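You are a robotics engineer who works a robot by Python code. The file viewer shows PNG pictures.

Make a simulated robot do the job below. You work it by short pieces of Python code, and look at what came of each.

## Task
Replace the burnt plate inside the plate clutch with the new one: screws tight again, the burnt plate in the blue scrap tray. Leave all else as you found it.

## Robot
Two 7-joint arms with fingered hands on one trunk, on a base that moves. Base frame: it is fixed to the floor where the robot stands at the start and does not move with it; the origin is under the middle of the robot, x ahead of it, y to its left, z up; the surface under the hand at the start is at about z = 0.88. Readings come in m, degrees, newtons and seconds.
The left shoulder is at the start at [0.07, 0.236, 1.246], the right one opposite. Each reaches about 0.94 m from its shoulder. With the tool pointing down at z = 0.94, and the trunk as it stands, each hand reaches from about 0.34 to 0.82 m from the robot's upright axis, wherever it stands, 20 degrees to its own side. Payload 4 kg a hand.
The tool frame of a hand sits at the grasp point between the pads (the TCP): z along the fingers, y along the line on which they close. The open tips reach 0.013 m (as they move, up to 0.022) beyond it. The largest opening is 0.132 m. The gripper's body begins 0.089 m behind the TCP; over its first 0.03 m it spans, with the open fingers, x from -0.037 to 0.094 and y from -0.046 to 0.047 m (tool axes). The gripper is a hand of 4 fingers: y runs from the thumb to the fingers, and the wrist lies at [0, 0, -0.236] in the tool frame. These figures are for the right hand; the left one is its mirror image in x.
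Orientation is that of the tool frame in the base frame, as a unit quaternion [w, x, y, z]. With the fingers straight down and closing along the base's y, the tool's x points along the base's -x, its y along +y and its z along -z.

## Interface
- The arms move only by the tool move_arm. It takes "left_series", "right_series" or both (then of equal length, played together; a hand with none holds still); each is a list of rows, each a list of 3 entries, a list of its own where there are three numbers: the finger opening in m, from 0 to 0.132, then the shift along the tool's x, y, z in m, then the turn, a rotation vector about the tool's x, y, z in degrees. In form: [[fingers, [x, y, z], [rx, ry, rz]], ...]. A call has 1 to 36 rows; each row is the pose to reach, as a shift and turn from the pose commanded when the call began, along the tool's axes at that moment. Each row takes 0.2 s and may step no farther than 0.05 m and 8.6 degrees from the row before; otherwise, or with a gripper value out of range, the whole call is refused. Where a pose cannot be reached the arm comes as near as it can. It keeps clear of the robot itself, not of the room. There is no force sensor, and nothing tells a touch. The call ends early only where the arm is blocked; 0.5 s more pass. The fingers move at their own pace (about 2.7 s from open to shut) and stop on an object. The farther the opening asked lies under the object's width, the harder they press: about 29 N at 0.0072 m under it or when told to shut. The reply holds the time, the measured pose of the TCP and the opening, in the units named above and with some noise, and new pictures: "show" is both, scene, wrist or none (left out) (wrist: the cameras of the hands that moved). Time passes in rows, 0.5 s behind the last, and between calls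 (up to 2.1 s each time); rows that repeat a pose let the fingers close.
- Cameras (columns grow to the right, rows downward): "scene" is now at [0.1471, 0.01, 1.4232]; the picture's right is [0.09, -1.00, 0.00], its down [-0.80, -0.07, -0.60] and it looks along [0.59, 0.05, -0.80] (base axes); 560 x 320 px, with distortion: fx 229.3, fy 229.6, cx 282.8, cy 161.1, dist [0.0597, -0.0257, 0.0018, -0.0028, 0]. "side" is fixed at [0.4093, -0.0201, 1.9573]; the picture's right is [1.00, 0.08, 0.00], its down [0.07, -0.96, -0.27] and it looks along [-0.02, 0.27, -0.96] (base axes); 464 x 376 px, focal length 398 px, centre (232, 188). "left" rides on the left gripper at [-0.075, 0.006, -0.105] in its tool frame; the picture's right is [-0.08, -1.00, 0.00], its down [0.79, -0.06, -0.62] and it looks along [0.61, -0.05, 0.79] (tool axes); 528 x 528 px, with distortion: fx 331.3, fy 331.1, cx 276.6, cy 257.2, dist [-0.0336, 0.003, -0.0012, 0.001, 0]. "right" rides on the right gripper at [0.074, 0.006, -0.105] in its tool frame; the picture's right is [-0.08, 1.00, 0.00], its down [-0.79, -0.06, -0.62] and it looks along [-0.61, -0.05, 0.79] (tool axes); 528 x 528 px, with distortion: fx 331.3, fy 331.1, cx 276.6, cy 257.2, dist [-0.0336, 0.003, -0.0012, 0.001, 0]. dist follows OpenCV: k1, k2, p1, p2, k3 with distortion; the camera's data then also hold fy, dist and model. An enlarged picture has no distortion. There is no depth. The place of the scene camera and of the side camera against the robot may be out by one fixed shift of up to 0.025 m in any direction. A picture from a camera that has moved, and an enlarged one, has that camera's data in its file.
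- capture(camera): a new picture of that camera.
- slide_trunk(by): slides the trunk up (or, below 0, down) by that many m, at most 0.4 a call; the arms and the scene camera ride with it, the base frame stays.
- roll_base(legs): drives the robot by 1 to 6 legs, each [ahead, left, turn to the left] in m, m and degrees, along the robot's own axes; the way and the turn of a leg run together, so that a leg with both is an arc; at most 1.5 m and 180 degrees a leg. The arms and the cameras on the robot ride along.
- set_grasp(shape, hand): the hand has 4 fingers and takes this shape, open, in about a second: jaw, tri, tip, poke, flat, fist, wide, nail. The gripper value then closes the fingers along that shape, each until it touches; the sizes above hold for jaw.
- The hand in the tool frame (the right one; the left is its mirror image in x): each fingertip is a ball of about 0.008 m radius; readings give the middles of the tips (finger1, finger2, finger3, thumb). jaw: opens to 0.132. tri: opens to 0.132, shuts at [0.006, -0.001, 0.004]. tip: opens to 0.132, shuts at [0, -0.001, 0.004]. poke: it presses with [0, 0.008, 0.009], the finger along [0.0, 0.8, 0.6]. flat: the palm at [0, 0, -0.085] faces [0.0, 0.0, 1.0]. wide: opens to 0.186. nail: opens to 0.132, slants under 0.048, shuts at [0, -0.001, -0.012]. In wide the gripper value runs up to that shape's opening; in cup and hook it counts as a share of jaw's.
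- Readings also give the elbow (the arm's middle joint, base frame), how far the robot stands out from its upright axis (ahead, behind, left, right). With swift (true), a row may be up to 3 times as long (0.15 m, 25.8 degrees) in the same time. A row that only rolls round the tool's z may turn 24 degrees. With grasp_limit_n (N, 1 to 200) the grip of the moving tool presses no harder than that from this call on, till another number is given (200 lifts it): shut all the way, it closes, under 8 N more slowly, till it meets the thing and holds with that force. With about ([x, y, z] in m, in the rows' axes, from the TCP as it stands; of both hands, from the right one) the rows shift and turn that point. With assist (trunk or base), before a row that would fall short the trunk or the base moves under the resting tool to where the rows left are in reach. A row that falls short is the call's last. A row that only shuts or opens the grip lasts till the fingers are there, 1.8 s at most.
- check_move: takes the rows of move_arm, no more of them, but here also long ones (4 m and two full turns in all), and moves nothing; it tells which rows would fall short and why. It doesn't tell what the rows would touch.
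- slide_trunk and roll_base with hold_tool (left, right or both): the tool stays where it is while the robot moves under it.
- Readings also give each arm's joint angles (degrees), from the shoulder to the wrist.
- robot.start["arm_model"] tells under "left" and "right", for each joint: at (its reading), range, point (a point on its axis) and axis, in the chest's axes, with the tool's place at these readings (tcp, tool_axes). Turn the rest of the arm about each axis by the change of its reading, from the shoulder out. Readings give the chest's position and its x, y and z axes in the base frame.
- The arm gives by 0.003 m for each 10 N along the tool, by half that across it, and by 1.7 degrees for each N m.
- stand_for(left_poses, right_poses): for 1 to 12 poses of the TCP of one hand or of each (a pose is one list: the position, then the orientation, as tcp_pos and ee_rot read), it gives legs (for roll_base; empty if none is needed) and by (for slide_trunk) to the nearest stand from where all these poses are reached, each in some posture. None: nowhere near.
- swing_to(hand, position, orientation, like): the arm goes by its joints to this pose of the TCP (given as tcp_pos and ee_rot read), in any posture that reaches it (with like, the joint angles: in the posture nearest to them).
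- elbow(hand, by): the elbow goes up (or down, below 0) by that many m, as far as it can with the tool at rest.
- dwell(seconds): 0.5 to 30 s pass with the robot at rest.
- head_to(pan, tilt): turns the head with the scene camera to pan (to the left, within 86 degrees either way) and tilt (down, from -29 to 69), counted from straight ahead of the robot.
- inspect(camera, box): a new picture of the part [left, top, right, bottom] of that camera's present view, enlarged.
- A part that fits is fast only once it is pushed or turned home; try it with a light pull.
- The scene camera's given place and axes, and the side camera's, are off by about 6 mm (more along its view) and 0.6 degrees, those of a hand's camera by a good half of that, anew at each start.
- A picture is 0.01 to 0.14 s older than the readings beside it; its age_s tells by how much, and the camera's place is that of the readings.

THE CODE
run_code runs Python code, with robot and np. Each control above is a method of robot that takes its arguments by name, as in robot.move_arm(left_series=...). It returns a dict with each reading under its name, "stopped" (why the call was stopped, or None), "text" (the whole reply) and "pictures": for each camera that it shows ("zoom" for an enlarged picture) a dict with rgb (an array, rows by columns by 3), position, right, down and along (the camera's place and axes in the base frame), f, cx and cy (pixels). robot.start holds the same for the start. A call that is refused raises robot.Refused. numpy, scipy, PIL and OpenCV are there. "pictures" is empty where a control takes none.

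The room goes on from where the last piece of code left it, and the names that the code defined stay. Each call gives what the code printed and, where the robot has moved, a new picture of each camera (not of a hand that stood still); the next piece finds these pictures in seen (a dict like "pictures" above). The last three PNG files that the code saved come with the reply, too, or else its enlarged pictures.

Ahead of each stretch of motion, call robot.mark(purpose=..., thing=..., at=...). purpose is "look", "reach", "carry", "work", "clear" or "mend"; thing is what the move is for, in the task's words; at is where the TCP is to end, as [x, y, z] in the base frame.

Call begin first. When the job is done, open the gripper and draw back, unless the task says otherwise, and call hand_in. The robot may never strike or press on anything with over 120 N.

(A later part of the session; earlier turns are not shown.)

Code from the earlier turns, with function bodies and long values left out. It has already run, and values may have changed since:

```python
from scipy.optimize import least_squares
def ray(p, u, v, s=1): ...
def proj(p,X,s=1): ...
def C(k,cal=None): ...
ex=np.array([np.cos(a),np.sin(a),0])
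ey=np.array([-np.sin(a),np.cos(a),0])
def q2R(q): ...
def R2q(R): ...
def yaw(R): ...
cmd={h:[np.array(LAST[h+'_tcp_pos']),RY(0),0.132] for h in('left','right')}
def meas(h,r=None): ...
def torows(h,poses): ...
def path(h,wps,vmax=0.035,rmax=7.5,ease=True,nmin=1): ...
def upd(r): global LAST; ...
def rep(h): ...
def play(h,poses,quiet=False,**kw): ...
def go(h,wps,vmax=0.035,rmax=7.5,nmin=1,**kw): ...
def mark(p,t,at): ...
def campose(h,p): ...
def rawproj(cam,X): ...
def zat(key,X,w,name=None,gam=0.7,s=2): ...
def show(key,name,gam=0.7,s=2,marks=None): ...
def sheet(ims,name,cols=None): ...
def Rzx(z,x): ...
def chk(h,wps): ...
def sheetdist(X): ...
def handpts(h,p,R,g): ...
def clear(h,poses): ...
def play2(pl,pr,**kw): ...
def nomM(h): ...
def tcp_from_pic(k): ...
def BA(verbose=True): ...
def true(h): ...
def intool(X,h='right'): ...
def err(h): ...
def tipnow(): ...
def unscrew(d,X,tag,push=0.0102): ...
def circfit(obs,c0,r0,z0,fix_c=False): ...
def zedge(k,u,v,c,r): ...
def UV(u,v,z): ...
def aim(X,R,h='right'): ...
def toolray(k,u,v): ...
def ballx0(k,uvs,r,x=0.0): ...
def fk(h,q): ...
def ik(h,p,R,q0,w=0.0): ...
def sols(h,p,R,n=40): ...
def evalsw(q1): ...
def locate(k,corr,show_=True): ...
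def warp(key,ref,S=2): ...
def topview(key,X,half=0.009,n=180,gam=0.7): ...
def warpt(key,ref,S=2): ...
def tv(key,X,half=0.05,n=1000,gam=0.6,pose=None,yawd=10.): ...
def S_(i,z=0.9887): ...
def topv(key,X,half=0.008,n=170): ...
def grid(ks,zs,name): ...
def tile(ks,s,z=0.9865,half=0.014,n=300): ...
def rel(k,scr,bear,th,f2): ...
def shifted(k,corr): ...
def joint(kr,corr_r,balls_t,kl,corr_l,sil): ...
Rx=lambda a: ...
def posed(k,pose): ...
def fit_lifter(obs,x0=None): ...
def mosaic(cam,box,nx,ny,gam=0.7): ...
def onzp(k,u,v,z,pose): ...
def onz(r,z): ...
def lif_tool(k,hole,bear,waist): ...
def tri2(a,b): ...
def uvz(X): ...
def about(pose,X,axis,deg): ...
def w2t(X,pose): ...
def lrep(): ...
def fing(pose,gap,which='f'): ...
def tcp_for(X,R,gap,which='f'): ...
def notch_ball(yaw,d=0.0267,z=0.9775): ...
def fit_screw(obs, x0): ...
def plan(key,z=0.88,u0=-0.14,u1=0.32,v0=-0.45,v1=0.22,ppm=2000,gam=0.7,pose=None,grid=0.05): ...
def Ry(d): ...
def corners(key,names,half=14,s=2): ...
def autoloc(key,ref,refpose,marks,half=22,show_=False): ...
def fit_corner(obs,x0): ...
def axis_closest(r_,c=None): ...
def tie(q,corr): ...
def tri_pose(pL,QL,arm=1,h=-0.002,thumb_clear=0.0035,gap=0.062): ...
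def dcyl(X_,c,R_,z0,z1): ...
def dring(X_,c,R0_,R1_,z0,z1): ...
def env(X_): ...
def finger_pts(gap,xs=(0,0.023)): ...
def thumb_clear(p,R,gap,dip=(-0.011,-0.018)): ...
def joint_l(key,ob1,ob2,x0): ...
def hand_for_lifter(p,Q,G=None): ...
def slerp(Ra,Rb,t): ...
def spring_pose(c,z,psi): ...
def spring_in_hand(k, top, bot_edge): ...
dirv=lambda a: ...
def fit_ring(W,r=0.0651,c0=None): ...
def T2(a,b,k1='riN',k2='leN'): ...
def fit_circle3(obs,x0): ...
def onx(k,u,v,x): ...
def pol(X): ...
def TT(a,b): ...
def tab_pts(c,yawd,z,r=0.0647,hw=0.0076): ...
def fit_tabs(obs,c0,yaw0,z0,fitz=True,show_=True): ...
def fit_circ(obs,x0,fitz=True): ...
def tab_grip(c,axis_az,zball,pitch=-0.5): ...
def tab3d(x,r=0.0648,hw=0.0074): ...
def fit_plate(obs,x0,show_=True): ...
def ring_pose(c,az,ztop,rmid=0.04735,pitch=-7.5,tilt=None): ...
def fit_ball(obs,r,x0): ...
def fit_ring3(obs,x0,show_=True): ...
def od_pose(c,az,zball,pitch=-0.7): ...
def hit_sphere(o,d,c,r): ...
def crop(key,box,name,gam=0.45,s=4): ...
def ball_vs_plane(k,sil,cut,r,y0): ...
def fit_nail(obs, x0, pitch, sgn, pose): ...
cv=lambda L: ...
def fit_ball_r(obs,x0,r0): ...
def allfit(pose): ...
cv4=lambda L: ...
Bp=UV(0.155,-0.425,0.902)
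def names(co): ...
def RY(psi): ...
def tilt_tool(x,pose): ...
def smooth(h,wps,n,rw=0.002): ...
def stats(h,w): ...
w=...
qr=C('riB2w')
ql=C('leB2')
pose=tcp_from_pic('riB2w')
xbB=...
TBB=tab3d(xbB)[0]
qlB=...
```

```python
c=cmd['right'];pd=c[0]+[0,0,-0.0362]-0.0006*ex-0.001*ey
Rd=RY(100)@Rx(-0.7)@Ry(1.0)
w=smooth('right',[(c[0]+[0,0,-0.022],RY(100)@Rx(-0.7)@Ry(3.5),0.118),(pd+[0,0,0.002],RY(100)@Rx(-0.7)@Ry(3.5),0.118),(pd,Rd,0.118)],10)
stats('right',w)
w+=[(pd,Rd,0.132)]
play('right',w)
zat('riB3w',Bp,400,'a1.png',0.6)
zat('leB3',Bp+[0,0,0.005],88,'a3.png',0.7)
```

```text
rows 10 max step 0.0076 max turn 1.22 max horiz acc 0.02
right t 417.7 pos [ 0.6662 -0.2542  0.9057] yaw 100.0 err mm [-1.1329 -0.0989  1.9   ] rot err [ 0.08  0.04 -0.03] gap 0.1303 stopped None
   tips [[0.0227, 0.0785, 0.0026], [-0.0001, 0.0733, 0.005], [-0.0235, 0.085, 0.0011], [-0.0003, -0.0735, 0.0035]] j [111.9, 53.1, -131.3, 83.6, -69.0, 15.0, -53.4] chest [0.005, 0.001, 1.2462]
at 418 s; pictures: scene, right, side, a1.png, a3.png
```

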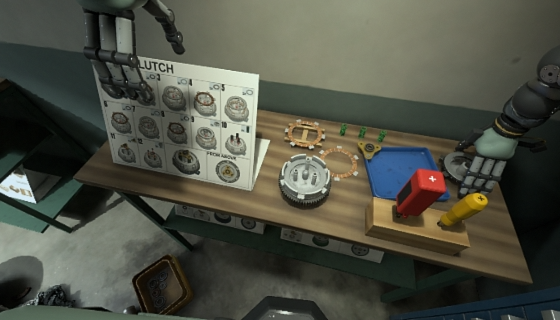

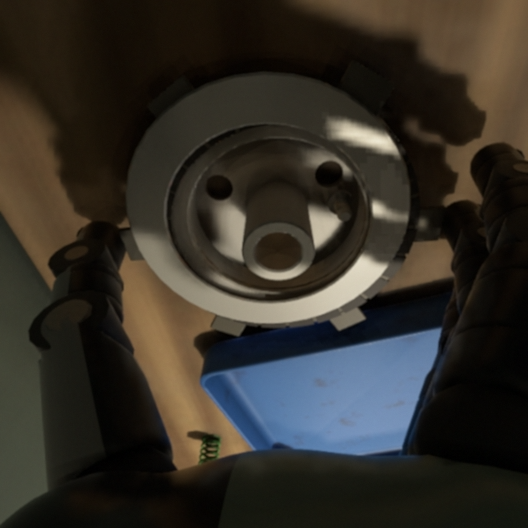

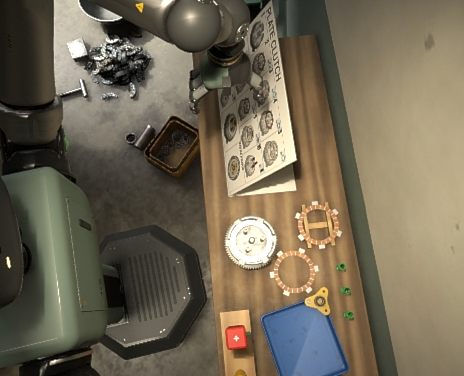

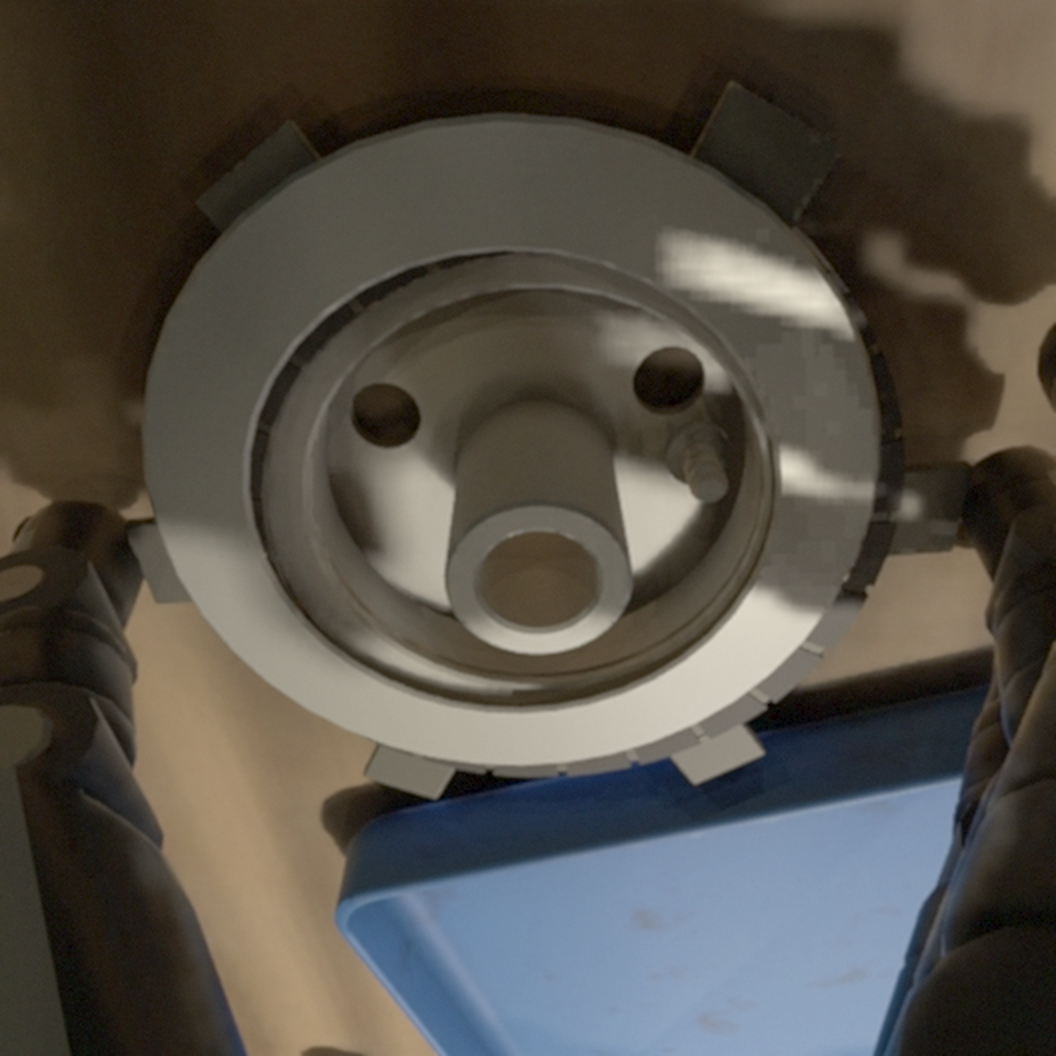

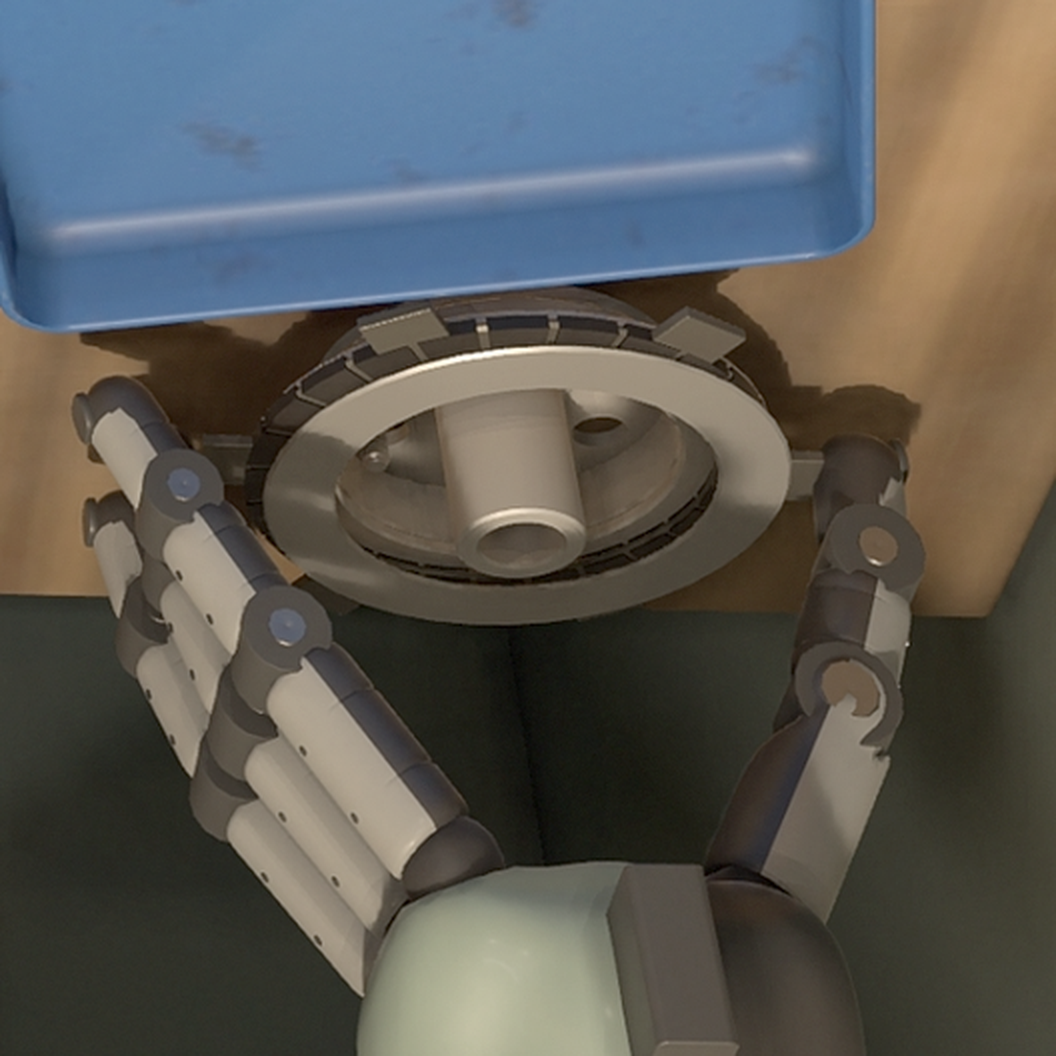

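```python
qr=C('riB3w');pose=tcp_from_pic('riB3w');print(uvz(pose[0]),'pic-cmd',(pose[0]-cmd['right'][0])*1000)
xbB=fit_plate([(qr,[(971,463),(954,549),(156,602),(126,525),(366,776),(436,800),(764,755),(695,785),(732,81),(838,146),(290,121),(196,201)])],np.r_[pose[0]+[0,0,-0.004],0,0,10])
print('burnt in tool',w2t(xbB[:3],pose)*1000,tilt_tool(xbB,pose))
TBB=tab3d(xbB)[0]
qlB=tie(C('leB3'),[(TBB[(1,'p')],690,314),(TBB[(1,'m')],746,337),(TBB[(2,'p')],360,331),(TBB[(2,'m')],431,313),(TBB[(3,'m')],201,446)])
xsB,ns=fit_ring3([(qr,0.0546,[(144,440),(165,330),(250,215),(400,135),(520,121),(680,160),(810,260),(880,450),(840,595),(720,712),(530,766),(380,745),(240,665),(170,560)]),(qr,0.0401,[(244,480),(280,365),(400,272),(520,248),(660,290),(760,390),(780,480),(720,620),(520,712),(350,670),(265,570)]),
  (qlB,0.0546,[(264,495),(290,435),(380,382),(520,356),(660,368),(750,405),(789,470),(760,540),(660,600),(510,624),(380,605),(290,555)]),(qlB,0.0401,[(335,497),(370,440),(440,405),(540,389),(640,402),(719,465),(690,525),(620,565),(420,570)])],np.r_[xbB[:3],0,0])
print('steel in tool',w2t(xsB[:3],pose)*1000)
```

```text
[ 153.4 -423.6  903.9] pic-cmd [-2.122  -0.6199  0.1131]
plate: centre [ 153.1 -421.7  899.2] tilt [0.79 0.09] yaw 10.11 res [ 2.1  2.6 -1.9 -0.4  1.  -0.2 -1.1  0.5 -1.2  1.5 -0.7 -1.   0.9 -0.6  1.4 -0.8  0.7  1.2 -1.2 -1.7 -2.4  1.   3.9 -1.9]
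burnt in tool [-1.9456  0.2538  4.6876] [1.76 0.64]
tie mm [0.73 1.81] [-0.   3.9  0.3  2.9 -0.4 -2.1 -1.6 -2.6  1.7 -2.3]
ring: centre [ 157.3 -426.   901.3] slope up along u,v (deg) [0.9 0.9] res [-0.2 -0.1 -0.3 -0.4 -0.5 -0.7 -0.5  0.   0.3 -0.2 -1.  -0.8  0.2 -0.4  0.3  0.1 -0.3 -0.  -0.3  0.2  0.  -1.1 -0.6  0.8  0.2 -0.1  0.6 -0.2 -1.6
 -1.7 -0.7 -0.9 -0.3  1.   1.  -0.  -0.3 -0.4 -0.4 -0.1  0.2  0.2 -0.2 -2.3 -2.5 -2.3]
steel in tool [ 2.3429 -3.9104  2.6104]
at 418 s; pictures: none, as the robot has not moved
```

```python
c=cmd['right'];BURNT_B=[c[0].copy(),xbB.copy()]
Rs_=RY(100)@Rx(-0.25)
pt_=c[0]+Rs_@np.array([0.0023,-0.0035,0])+[0,0,0.0092]
mark('reach','steel plate lying on the burnt plate',pt_)
w=[(c[0]+[0,0,0.004],c[1],0.132),(c[0]+[0,0,0.011],Rs_,0.132)]
for s_,g_ in ((0.2,0.122),(0.45,0.112),(0.7,0.102),(0.9,0.092),(1,0.082),(1,0.077)):
    w.append((np.r_[c[0][:2]+(pt_-c[0])[:2]*s_,c[0][2]+0.015],Rs_,g_))
w+=[(pt_+[0,0,0.004],Rs_,0.077),(pt_+[0,0,0.0015],Rs_,0.077),(pt_,Rs_,0.077)]
play('right',w,grasp_limit_n=10)
zat('riB4w',Bp,400,'a1.png',0.6)
zat('leB4',Bp+[0,0,0.005],88,'a3.png',0.7)
```

```text
right t 421.5 pos [ 0.6699 -0.2546  0.9169] yaw 100.1 err mm [-1.2791  1.1584  3.9153] rot err [0.18 0.09 0.14] gap 0.076 stopped None
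   tips [[0.0229, 0.1023, -0.0103], [0.0002, 0.0466, 0.0053], [-0.0232, 0.101, -0.0094], [-0.0007, -0.0481, 0.0042]] j [112.9, 53.7, -130.7, 82.8, -69.9, 16.0, -54.8] chest [0.0026, 0.0006, 1.2469]
at 421 s; pictures: scene, right, side, a1.png, a3.png
```

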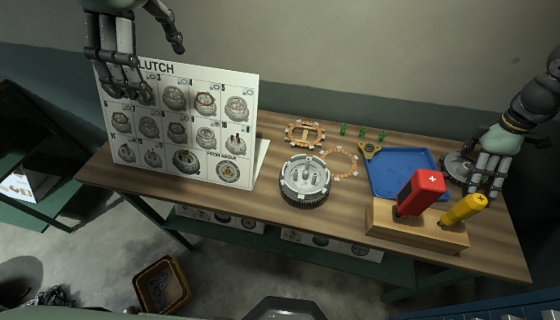

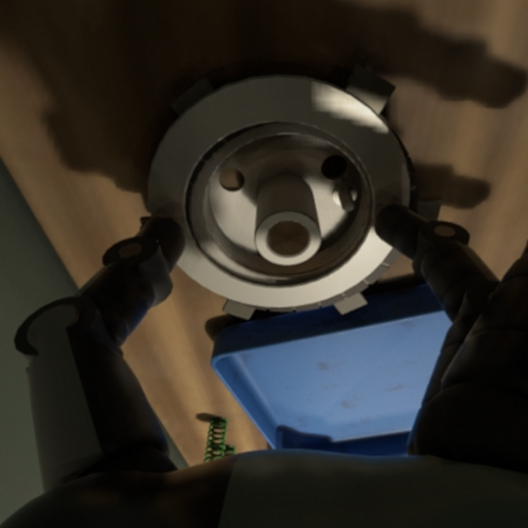

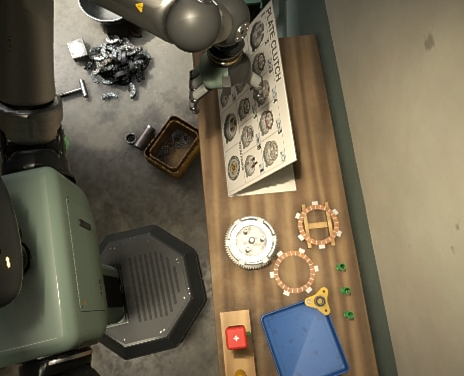

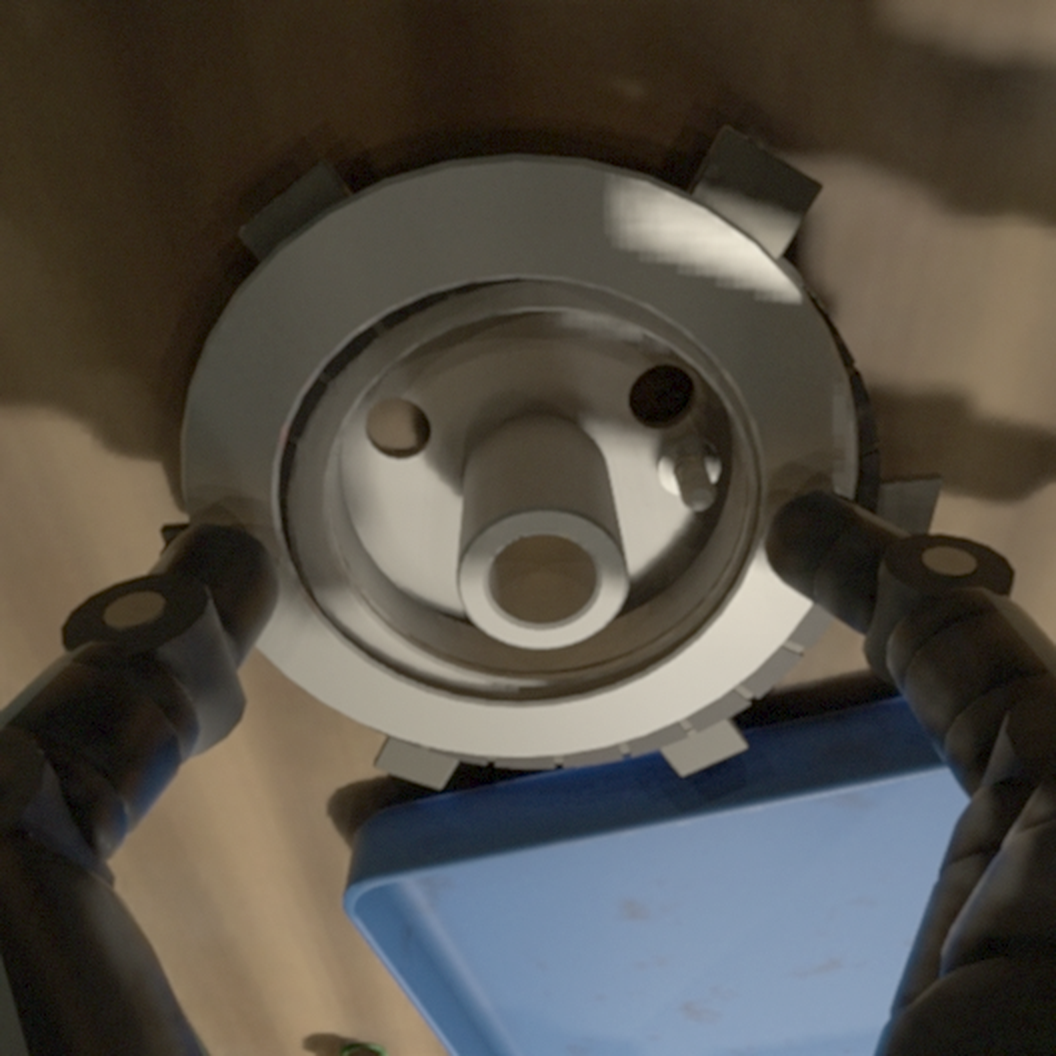

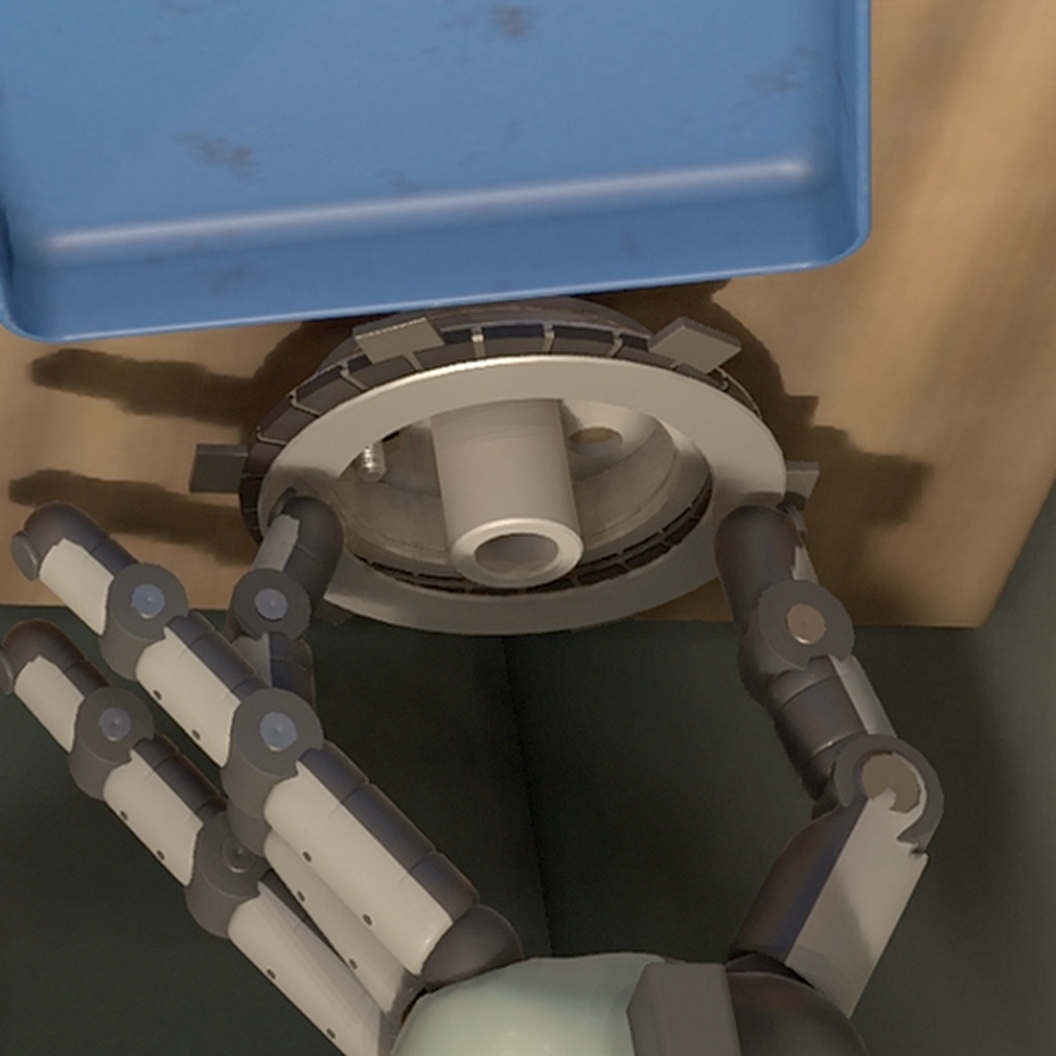

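```python
c=cmd['right'];p_=c[0]+[0,0,0.0008];tx=Rs_[:,0]
mark('work','steel plate lying on the burnt plate',p_+0.018*tx)
play('right',[(p_+tx*d,Rs_,0.077) for d in (0.001,0.004,0.007,0.009)])
zat('riB5w',Bp,400,'a1.png',0.6)
zat('leB5',Bp+[0,0,0.005],88,'a3.png',0.7)
```

```text
right t 422.7 pos [ 0.671  -0.2637  0.9158] yaw 100.0 err mm [-1.7419  0.9217  2.0153] rot err [ 0.16  0.25 -0.02] gap 0.0793 stopped None
   tips [[0.0225, 0.1027, -0.0117], [-0.0005, 0.0478, 0.0066], [-0.0232, 0.101, -0.0094], [-0.0007, -0.0481, 0.0042]] j [113.0, 54.1, -131.0, 81.8, -70.2, 16.5, -56.2] chest [0.0027, 0.0007, 1.2468]
at 423 s; pictures: scene, right, side, a1.png, a3.png
```

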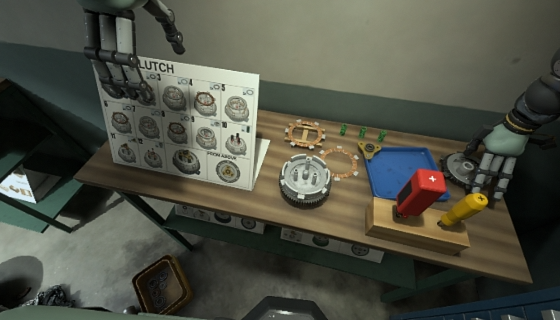

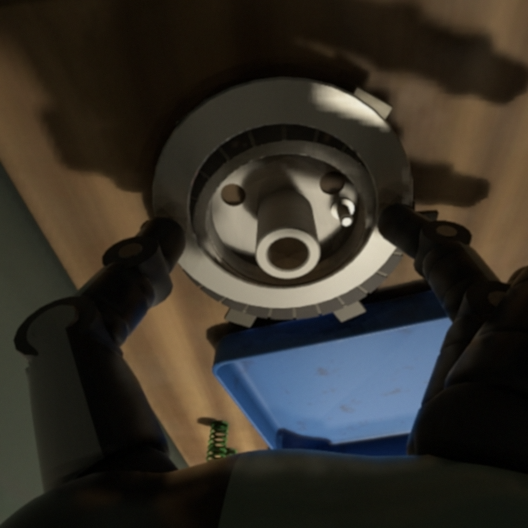

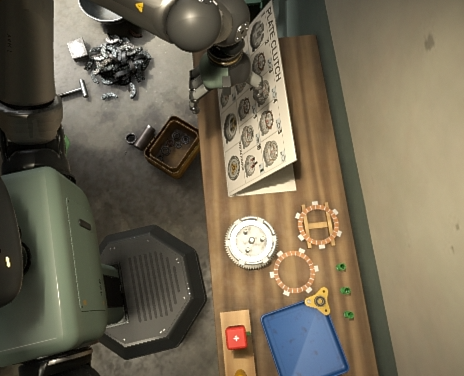

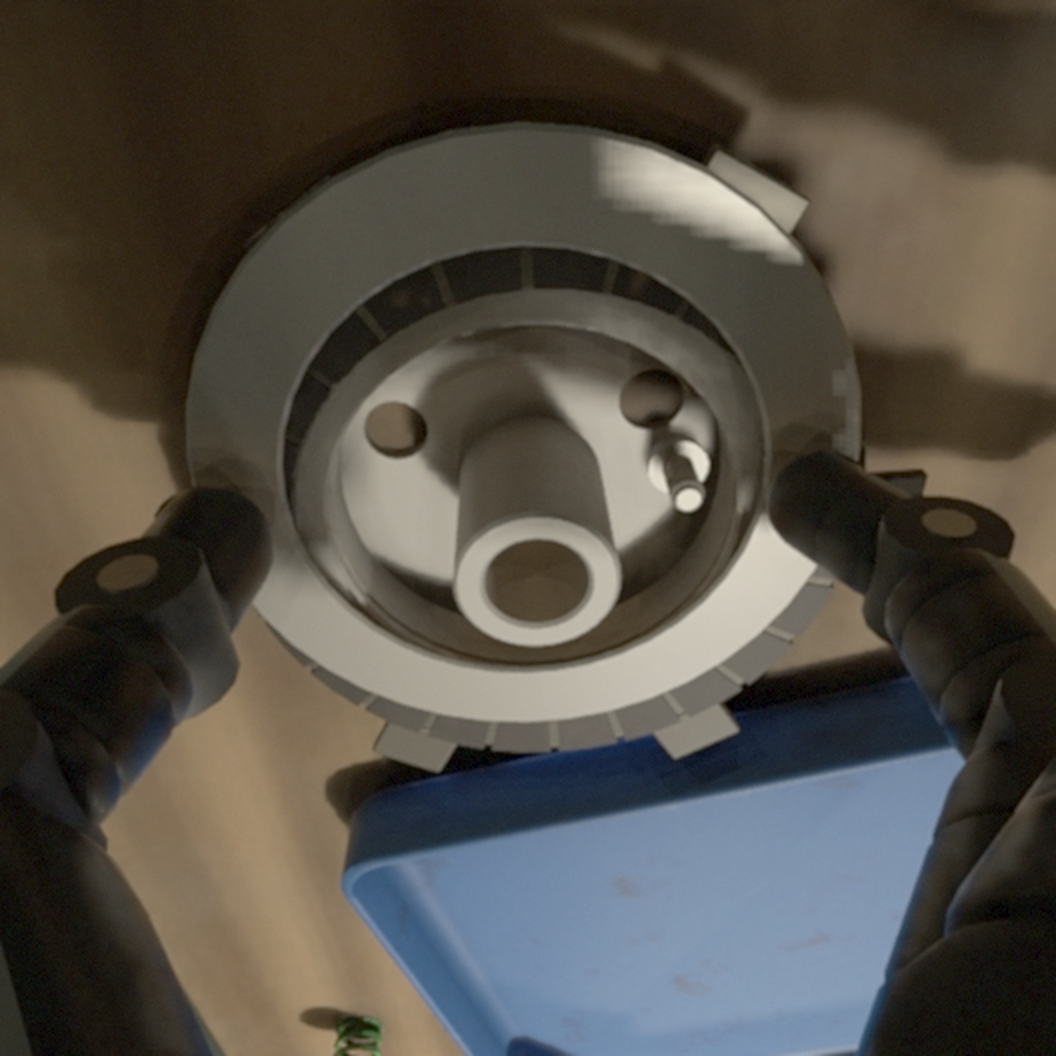

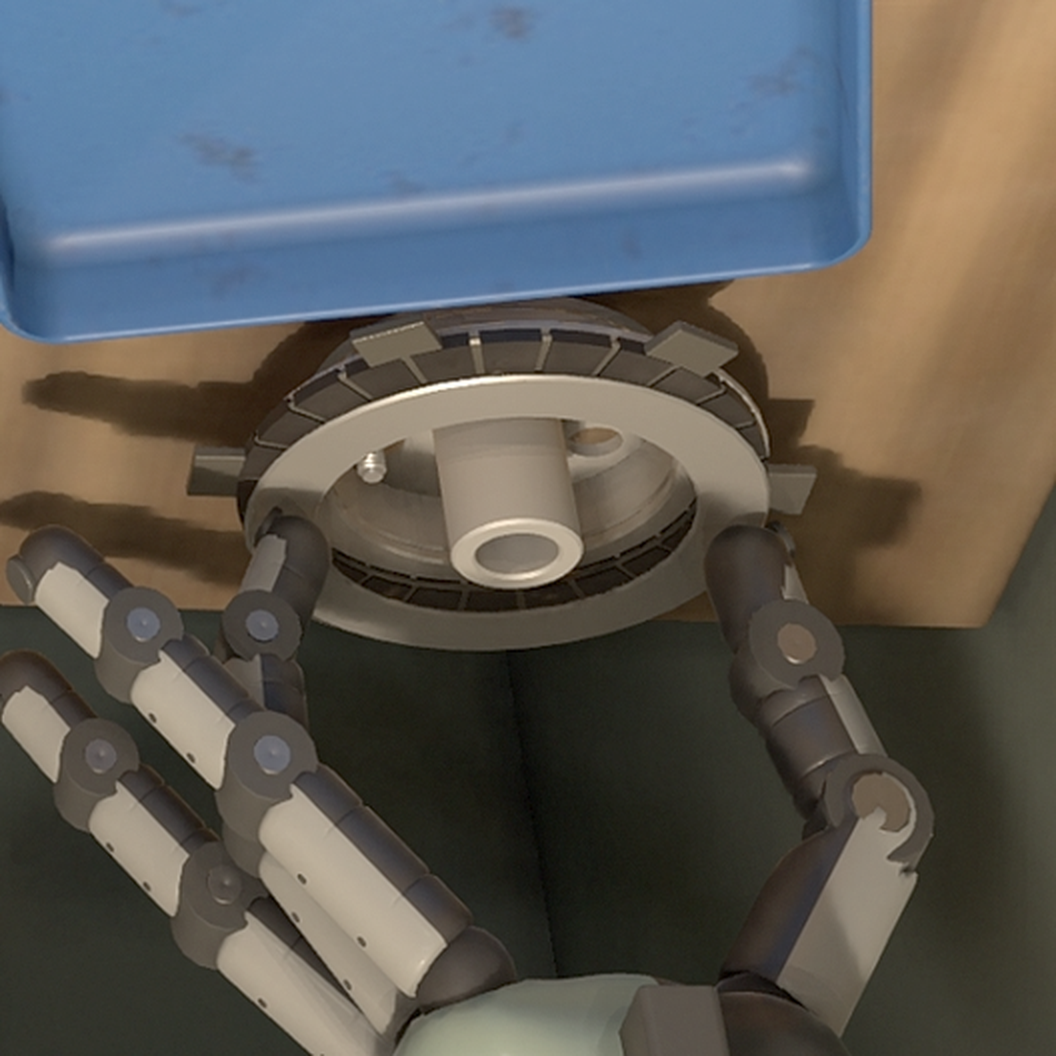

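```python
c=cmd['right'];p_=c[0].copy()
w=[(p_+tx*d,Rs_,0.077) for d in (0.002,0.006,0.0095,0.0115)]
p_=p_+tx*0.0115
w+=[(p_+[0,0,0.003],Rs_,0.077),(p_+[0,0,0.005],Rs_,0.077)]+[(p_+[0,0,0.005],Rs_,g_) for g_ in (0.088,0.099,0.11,0.116)]
play('right',w)
Bs=UV(0.155,-0.44,0.901)
zat('riB6w',Bs,400,'a1.png',0.6)
zat('leB6',Bs+[0,0,0.005],88,'a3.png',0.7)
```

```text
right t 426.7 pos [ 0.6745 -0.277   0.9198] yaw 100.0 err mm [-0.2389 -1.053   1.0153] rot err [ 0.19 -0.07 -0.02] gap 0.1158 stopped None
   tips [[0.0225, 0.1027, -0.0117], [-0.0006, 0.0664, 0.0061], [-0.0237, 0.101, -0.0112], [0.0003, -0.0682, 0.0043]] j [113.6, 55.1, -131.3, 81.1, -70.6, 16.4, -58.0] chest [0.0033, -0.0015, 1.2457]
at 427 s; pictures: scene, right, side, a1.png, a3.png
```

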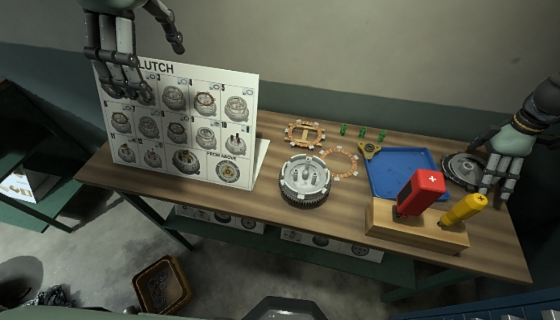

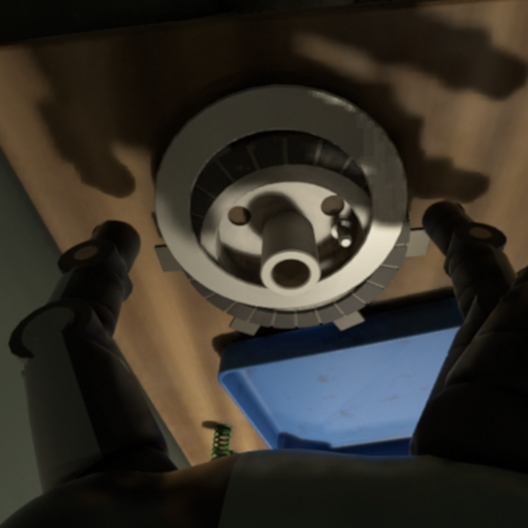

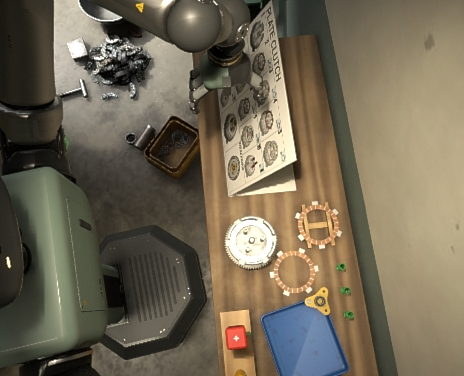

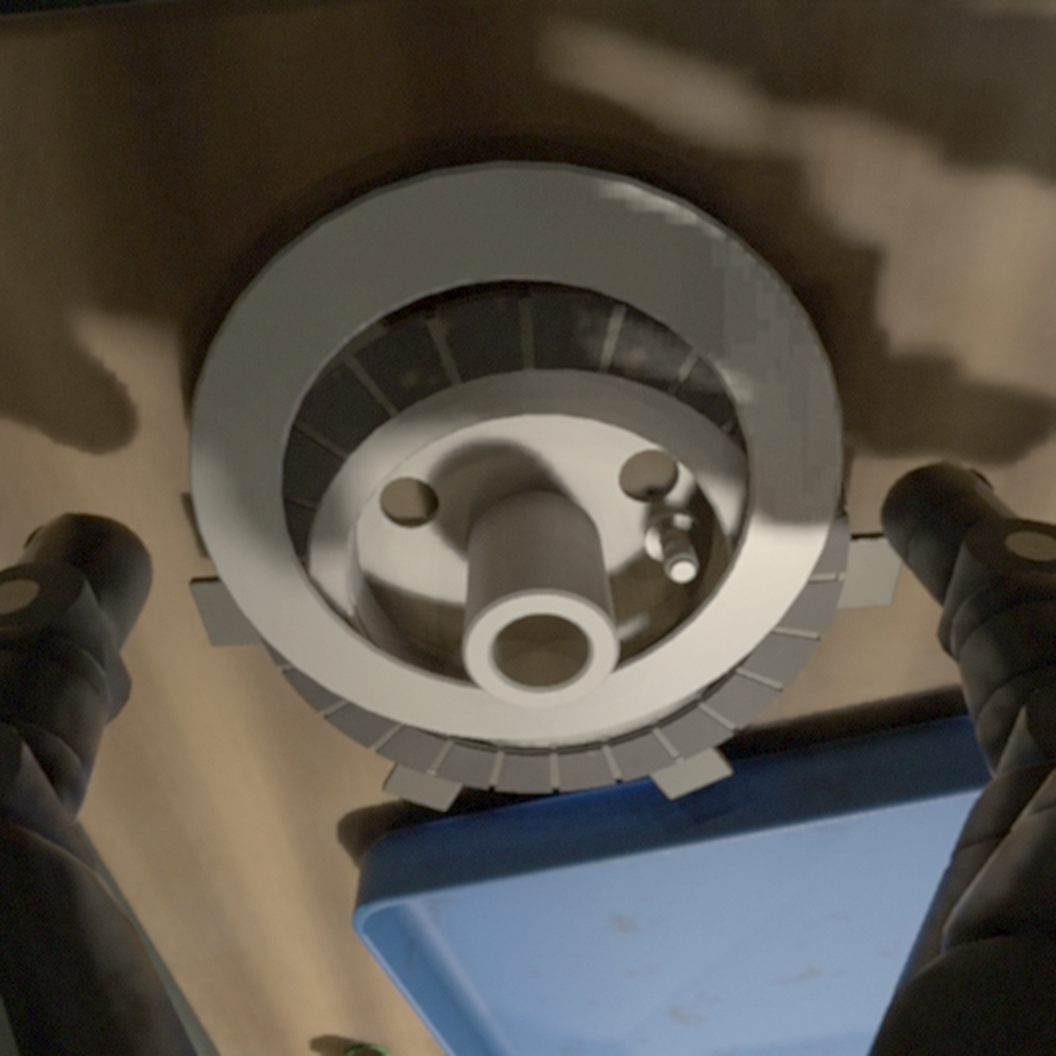

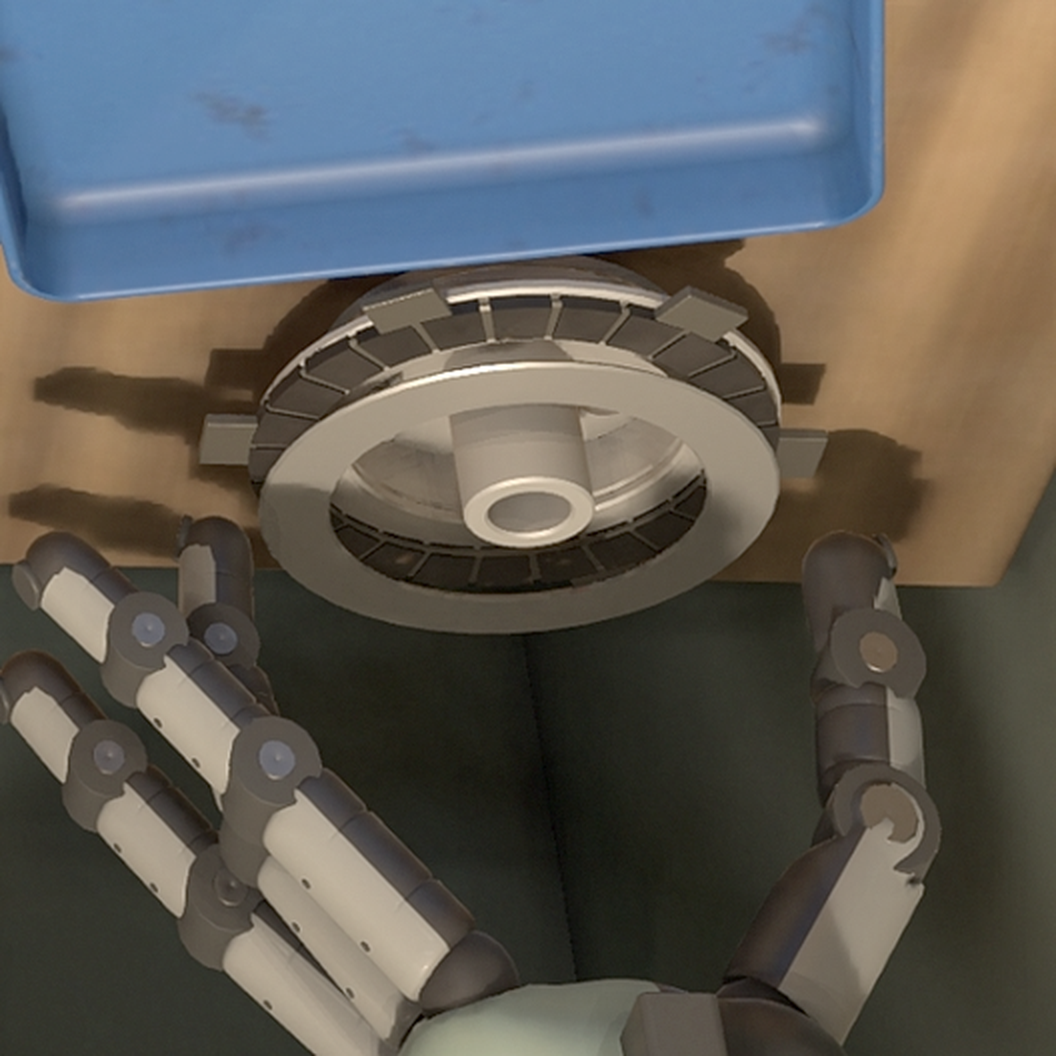

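```python
qr=C('riB6w');pose=tcp_from_pic('riB6w');print(uvz(pose[0]),'pic-cmd',(pose[0]-cmd['right'][0])*1000)
xbB=fit_plate([(qr,[(893,603),(190,581),(211,646),(384,790),(446,811),(733,773),(671,799)])],xbB)
print('burnt in tool',w2t(xbB[:3],pose)*1000,tilt_tool(xbB,pose))
def fit_flat(obs,x0,n=np.array([0,0,1.]),show_=True):
    def f(x):
        r=[]
        for q,R_,uvs in obs:
            for u,v in uvs:
                o,d=ray(q,u,v,2);X=o+d*((x[:3]-o)@n)/(d@n);r.append((np.linalg.norm(X-x[:3])-R_)*1000)
        return r
    s=least_squares(f,x0,x_scale=[.001]*3,loss='soft_l1',f_scale=0.4)
    if show_: print('flat ring: centre',uvz(s.x[:3]),'res',np.round(s.fun,1))
    return s.x
so=[(190,460),(205,375),(260,275),(340,210),(430,174),(520,166),(620,180),(720,228),(800,315),(842,430),(835,515),(805,580),(740,665),(640,725),(530,745),(420,732),(320,690),(235,600),(200,530)]
si=[(282,480),(295,410),(350,335),(430,292),(520,279),(620,298),(700,350),(748,450),(740,540),(700,610),(640,660),(420,670),(350,630),(300,565)]
xsB=fit_flat([(qr,0.0546,so),(qr,0.0401,si)],xsB[:3])
xsB2,_=fit_ring3([(qr,0.0546,so),(qr,0.0401,si)],np.r_[xsB,0,0])
print('steel in tool',w2t(xsB[:3],pose)*1000,w2t(xsB2[:3],pose)*1000)
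print('balls',ballx0('riB6w',[(883,520),(900,480),(945,463),(890,545)],0.008),ballx0('riB6w',[(152,570),(135,530),(80,513),(145,605)],0.0095))
```

```text
[ 157.5 -447.1  919.6] pic-cmd [-1.3784 -1.2558  0.828 ]
plate: centre [ 152.9 -425.6  900.1] tilt [0.56 0.22] yaw 10.35 res [ 0.1 -0.2 -0.5  1.4  1.6 -1.7 -0.5  1.4 -1.8 -1.  -0.4  0.4  1.7 -0.5]
burnt in tool [-21.5354   4.4924  19.5752] [0.57 0.05]
flat ring: centre [ 157.1 -442.9  901.8] res [-0.2 -0.4  0.1  0.3  0.3  0.   0.  -0.1 -0.5 -0.1 -0.1 -0.7  0.6  1.7  1.4  0.9  1.1 -0.3 -0.  -0.6  0.1  0.4  0.2  0.   0.1  0.3 -0.3 -0.7 -0.5
  0.1 -0.9 -0.5 -0.6]
ring: centre [ 157.2 -442.7  900.7] slope up along u,v (deg) [-0.3  2.1] res [ 0.3 -0.1  0.2  0.1  0.1 -0.2 -0.1  0.  -0.1  0.4  0.3 -0.5  0.2  0.6  0.1 -0.1  0.7 -0.   0.5 -0.3  0.1  0.1 -0.2 -0.5 -0.1  0.4  0.  -0.4 -0.5
 -0.2 -1.2 -0.5 -0.3]
steel in tool [-4.2304  0.3712 17.8212] [-4.4826  0.2145 18.872 ]
balls [0.0652 0.0043] [-0.0672  0.003 ]
at 427 s; pictures: none, as the robot has not moved
```

```python
c=cmd['right'];Ro=RY(100)@Rx(-0.7)
ps=c[0]+Rs_@np.array([-0.0039,0.0006,0])+[0,0,-0.0148]
mark('reach','steel plate lying on the burnt plate',ps)
w=smooth('right',[(ps+[0,0,0.009],Ro,0.116),(ps,Ro,0.116)],6)
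play('right',w)
zat('riB7w',Bs,400,'a1.png',0.6)
zat('leB7',Bs+[0,0,0.005],88,'a3.png',0.7)
```

```text
right t 428.4 pos [ 0.671  -0.2716  0.9044] yaw 100.0 err mm [-2.4708  0.6104  0.4127] rot err [-0.02  0.03 -0.02] gap 0.1158 stopped None
   tips [[0.0225, 0.1027, -0.0117], [-0.0006, 0.0664, 0.0061], [-0.0237, 0.101, -0.0112], [0.0003, -0.0682, 0.0043]] j [110.2, 55.0, -128.7, 80.4, -70.7, 15.1, -57.9] chest [0.0033, -0.0015, 1.2457]
at 428 s; pictures: scene, right, side, a1.png, a3.png
```

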